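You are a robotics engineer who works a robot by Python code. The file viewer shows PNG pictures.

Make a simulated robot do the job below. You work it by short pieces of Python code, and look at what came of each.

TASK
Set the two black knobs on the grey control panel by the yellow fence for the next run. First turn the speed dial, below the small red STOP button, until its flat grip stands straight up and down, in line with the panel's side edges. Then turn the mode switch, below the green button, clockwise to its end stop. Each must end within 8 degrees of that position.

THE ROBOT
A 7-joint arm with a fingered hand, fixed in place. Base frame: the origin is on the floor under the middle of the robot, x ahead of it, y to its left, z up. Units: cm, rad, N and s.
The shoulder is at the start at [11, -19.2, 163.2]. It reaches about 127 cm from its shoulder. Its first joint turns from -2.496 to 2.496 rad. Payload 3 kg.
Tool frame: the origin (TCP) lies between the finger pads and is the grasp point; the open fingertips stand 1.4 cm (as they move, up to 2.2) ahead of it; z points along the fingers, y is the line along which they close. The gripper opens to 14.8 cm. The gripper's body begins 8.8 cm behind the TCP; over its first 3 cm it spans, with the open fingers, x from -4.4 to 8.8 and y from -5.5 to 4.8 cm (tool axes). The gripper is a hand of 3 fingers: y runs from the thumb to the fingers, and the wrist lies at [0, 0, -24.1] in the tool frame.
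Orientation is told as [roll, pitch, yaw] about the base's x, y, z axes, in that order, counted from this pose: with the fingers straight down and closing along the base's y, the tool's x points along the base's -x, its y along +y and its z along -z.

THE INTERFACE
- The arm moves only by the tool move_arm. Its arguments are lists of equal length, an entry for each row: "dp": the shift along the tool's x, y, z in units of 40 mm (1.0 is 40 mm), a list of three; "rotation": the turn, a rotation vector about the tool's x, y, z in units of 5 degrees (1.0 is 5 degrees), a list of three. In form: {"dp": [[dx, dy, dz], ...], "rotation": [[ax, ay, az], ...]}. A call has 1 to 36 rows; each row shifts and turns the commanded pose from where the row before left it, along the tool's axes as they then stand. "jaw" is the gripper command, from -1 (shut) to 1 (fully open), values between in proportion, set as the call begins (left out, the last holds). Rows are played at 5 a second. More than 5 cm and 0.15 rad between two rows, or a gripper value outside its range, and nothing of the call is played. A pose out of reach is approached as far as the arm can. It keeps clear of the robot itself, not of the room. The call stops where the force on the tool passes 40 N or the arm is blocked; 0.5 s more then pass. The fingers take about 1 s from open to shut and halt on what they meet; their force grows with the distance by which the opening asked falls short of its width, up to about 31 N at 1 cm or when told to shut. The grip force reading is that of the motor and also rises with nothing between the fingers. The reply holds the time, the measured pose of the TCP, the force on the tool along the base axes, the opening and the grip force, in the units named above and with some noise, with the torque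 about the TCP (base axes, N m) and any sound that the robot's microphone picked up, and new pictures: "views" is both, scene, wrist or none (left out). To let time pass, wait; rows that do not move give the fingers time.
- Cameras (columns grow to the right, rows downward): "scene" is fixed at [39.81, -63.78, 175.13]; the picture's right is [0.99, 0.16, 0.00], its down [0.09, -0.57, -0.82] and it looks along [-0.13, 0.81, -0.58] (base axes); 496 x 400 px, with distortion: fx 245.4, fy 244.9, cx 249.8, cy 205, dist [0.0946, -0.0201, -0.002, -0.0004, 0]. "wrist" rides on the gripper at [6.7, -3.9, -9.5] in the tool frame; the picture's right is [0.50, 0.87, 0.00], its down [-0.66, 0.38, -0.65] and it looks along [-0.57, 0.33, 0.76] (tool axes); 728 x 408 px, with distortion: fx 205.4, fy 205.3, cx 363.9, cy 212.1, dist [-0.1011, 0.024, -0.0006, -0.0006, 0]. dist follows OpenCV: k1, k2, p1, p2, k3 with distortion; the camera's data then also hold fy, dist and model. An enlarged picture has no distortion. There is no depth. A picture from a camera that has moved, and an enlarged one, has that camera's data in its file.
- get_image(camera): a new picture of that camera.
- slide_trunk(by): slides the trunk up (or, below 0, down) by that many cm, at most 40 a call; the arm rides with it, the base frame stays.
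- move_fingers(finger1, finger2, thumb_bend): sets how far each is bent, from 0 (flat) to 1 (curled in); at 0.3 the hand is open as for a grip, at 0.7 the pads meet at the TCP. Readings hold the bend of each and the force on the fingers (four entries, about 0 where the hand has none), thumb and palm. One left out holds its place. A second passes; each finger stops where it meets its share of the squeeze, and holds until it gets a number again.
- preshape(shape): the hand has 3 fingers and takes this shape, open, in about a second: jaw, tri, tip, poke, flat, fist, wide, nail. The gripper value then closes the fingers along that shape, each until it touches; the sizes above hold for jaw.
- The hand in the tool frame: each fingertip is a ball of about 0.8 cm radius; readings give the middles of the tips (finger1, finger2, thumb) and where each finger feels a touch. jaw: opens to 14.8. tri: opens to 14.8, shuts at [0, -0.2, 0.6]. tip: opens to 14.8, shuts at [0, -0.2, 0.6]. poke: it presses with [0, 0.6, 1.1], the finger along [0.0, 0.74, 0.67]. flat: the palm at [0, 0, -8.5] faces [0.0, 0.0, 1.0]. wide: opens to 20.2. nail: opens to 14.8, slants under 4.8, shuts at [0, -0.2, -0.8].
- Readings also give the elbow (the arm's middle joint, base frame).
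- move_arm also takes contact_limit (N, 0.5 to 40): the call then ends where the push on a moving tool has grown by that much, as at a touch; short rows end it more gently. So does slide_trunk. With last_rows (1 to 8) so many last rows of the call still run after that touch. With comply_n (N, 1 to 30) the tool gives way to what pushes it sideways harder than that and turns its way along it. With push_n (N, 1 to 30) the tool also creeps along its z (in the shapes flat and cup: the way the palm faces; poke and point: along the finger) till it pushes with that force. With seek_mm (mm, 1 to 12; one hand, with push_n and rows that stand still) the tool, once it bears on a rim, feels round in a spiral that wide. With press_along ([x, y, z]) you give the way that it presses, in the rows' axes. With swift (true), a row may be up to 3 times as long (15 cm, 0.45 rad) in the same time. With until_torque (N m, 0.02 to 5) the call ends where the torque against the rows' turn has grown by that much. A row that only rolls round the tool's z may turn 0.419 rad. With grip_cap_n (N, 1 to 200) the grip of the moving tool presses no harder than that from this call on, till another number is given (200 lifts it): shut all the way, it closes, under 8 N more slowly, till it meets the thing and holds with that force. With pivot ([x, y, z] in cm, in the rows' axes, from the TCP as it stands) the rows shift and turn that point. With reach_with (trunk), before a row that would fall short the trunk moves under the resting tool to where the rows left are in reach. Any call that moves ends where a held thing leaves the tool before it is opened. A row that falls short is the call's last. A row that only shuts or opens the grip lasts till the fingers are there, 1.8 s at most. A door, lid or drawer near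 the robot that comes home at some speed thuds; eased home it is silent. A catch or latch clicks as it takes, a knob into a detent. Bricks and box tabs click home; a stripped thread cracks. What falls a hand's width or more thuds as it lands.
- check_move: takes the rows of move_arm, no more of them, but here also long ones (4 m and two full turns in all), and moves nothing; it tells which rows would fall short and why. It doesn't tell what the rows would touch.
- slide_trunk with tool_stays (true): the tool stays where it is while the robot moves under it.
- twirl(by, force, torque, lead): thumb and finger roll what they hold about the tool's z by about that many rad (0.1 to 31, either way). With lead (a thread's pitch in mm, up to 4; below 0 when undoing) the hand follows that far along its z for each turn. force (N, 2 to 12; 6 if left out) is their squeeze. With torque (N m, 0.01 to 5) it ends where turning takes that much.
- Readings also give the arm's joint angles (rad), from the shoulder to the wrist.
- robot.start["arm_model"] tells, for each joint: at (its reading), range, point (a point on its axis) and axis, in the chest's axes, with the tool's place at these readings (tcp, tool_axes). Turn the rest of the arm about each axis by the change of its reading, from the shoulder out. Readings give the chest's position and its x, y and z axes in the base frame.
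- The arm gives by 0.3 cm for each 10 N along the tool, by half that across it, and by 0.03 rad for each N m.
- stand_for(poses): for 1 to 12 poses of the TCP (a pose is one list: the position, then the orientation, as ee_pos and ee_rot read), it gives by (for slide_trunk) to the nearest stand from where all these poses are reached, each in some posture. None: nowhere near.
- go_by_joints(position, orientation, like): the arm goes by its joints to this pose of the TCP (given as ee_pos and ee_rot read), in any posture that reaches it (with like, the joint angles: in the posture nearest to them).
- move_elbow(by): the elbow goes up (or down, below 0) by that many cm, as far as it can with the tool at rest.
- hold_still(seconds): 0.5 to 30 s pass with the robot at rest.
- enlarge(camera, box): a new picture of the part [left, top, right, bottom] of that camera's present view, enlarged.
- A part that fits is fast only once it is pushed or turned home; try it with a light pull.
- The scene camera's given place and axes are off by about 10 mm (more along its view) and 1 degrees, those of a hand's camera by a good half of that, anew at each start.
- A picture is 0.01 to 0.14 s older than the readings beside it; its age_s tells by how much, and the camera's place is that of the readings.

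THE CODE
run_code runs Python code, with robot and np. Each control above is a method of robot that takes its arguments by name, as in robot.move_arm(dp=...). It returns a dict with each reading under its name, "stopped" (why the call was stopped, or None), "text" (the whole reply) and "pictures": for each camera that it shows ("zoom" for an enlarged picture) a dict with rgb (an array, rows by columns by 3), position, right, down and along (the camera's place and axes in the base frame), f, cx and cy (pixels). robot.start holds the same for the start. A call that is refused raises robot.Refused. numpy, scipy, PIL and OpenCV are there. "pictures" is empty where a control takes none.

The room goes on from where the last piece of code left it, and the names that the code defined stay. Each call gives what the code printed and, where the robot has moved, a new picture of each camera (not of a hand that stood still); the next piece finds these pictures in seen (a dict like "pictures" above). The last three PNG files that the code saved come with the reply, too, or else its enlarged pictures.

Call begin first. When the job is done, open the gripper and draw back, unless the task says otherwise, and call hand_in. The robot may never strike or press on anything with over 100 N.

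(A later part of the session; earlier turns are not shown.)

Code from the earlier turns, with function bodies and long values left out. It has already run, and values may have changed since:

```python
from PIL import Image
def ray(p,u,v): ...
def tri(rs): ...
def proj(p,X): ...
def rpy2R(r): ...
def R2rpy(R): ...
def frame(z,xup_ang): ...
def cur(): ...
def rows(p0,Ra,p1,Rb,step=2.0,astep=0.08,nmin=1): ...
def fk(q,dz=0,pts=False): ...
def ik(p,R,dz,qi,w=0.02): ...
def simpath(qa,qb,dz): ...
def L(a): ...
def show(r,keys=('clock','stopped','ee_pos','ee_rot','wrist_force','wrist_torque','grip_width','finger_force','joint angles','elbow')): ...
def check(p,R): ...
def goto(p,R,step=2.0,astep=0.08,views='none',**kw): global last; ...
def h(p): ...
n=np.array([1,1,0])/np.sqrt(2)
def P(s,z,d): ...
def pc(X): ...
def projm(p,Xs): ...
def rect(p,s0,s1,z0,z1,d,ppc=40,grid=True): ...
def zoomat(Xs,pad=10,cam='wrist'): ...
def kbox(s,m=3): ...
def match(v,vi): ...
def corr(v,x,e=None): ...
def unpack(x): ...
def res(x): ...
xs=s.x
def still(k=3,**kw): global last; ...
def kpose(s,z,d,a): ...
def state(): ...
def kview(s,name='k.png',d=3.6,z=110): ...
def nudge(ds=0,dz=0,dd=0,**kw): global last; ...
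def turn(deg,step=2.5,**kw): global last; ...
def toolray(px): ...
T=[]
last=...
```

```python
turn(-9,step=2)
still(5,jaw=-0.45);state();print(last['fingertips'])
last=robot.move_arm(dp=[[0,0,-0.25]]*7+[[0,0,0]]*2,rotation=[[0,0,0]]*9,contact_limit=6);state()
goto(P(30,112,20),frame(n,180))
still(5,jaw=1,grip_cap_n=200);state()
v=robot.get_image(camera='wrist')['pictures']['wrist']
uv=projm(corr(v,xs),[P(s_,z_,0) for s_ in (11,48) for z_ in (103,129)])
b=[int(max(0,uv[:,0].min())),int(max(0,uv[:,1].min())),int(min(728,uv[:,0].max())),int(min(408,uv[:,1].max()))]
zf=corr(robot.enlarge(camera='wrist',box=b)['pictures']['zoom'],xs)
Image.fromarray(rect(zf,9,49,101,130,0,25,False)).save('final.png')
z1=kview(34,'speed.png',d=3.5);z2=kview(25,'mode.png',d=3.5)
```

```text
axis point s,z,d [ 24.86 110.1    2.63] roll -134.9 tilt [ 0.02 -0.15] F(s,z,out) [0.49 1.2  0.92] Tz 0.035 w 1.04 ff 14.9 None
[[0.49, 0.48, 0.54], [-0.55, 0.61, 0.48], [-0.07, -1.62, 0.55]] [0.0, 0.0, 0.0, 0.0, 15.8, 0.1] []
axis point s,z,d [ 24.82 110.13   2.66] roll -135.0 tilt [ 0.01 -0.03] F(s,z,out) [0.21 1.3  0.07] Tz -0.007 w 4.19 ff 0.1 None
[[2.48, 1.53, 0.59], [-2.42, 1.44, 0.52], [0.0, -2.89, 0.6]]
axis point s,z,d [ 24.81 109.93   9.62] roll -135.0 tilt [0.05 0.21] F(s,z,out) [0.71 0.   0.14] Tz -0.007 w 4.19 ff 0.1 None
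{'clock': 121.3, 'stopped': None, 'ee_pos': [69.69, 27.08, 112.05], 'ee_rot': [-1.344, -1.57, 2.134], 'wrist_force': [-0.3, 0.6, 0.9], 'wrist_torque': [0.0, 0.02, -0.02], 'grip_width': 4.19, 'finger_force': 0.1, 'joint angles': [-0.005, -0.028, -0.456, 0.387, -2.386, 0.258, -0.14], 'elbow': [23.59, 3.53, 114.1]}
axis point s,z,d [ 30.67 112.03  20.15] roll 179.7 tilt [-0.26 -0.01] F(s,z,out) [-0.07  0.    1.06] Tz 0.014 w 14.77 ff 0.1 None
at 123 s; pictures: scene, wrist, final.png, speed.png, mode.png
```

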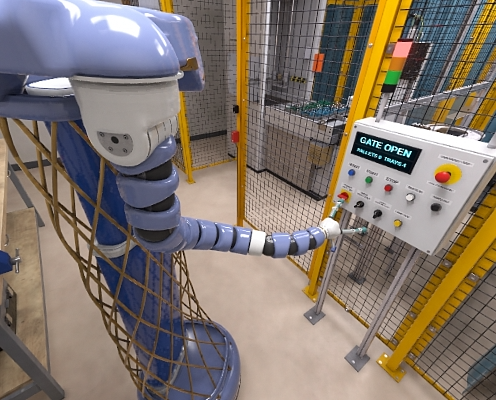

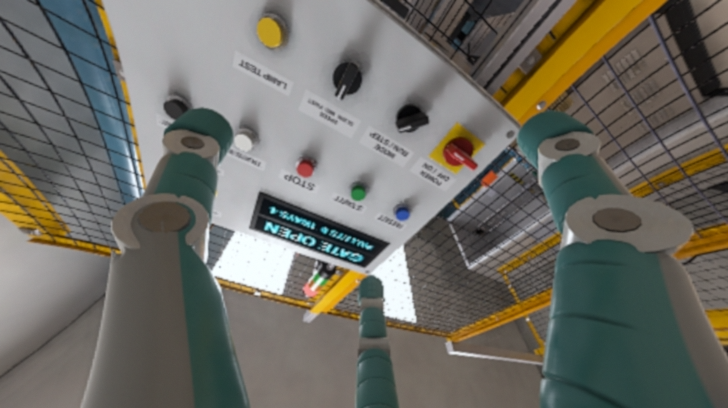

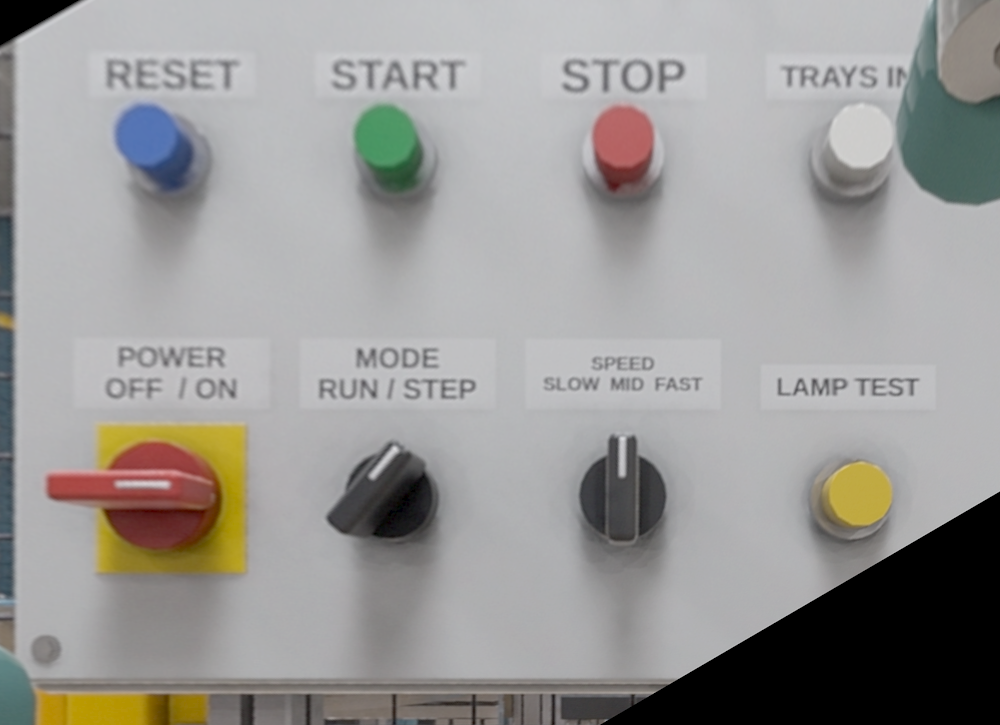

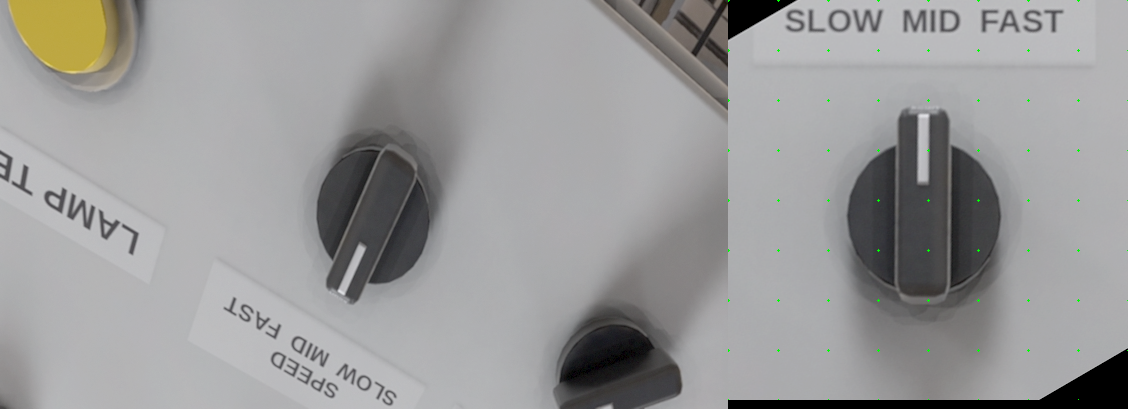

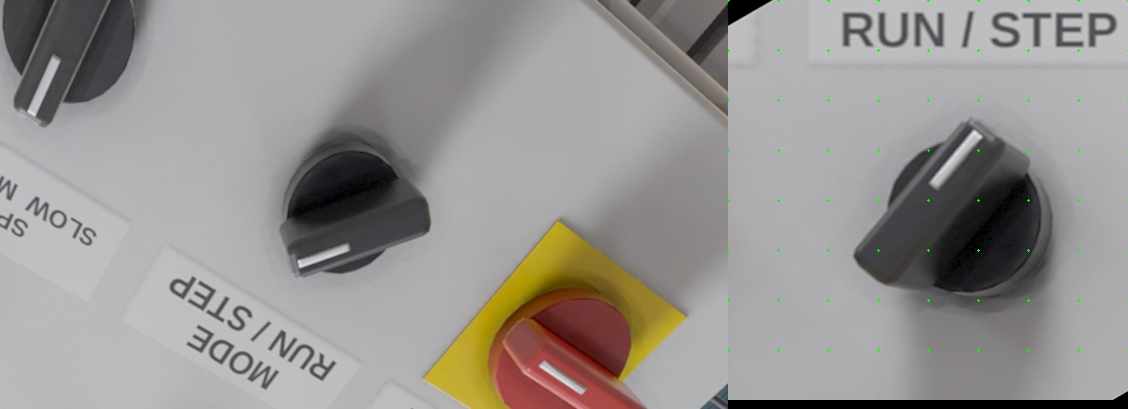

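Request:
hand_in()

```text
Handed in.
```

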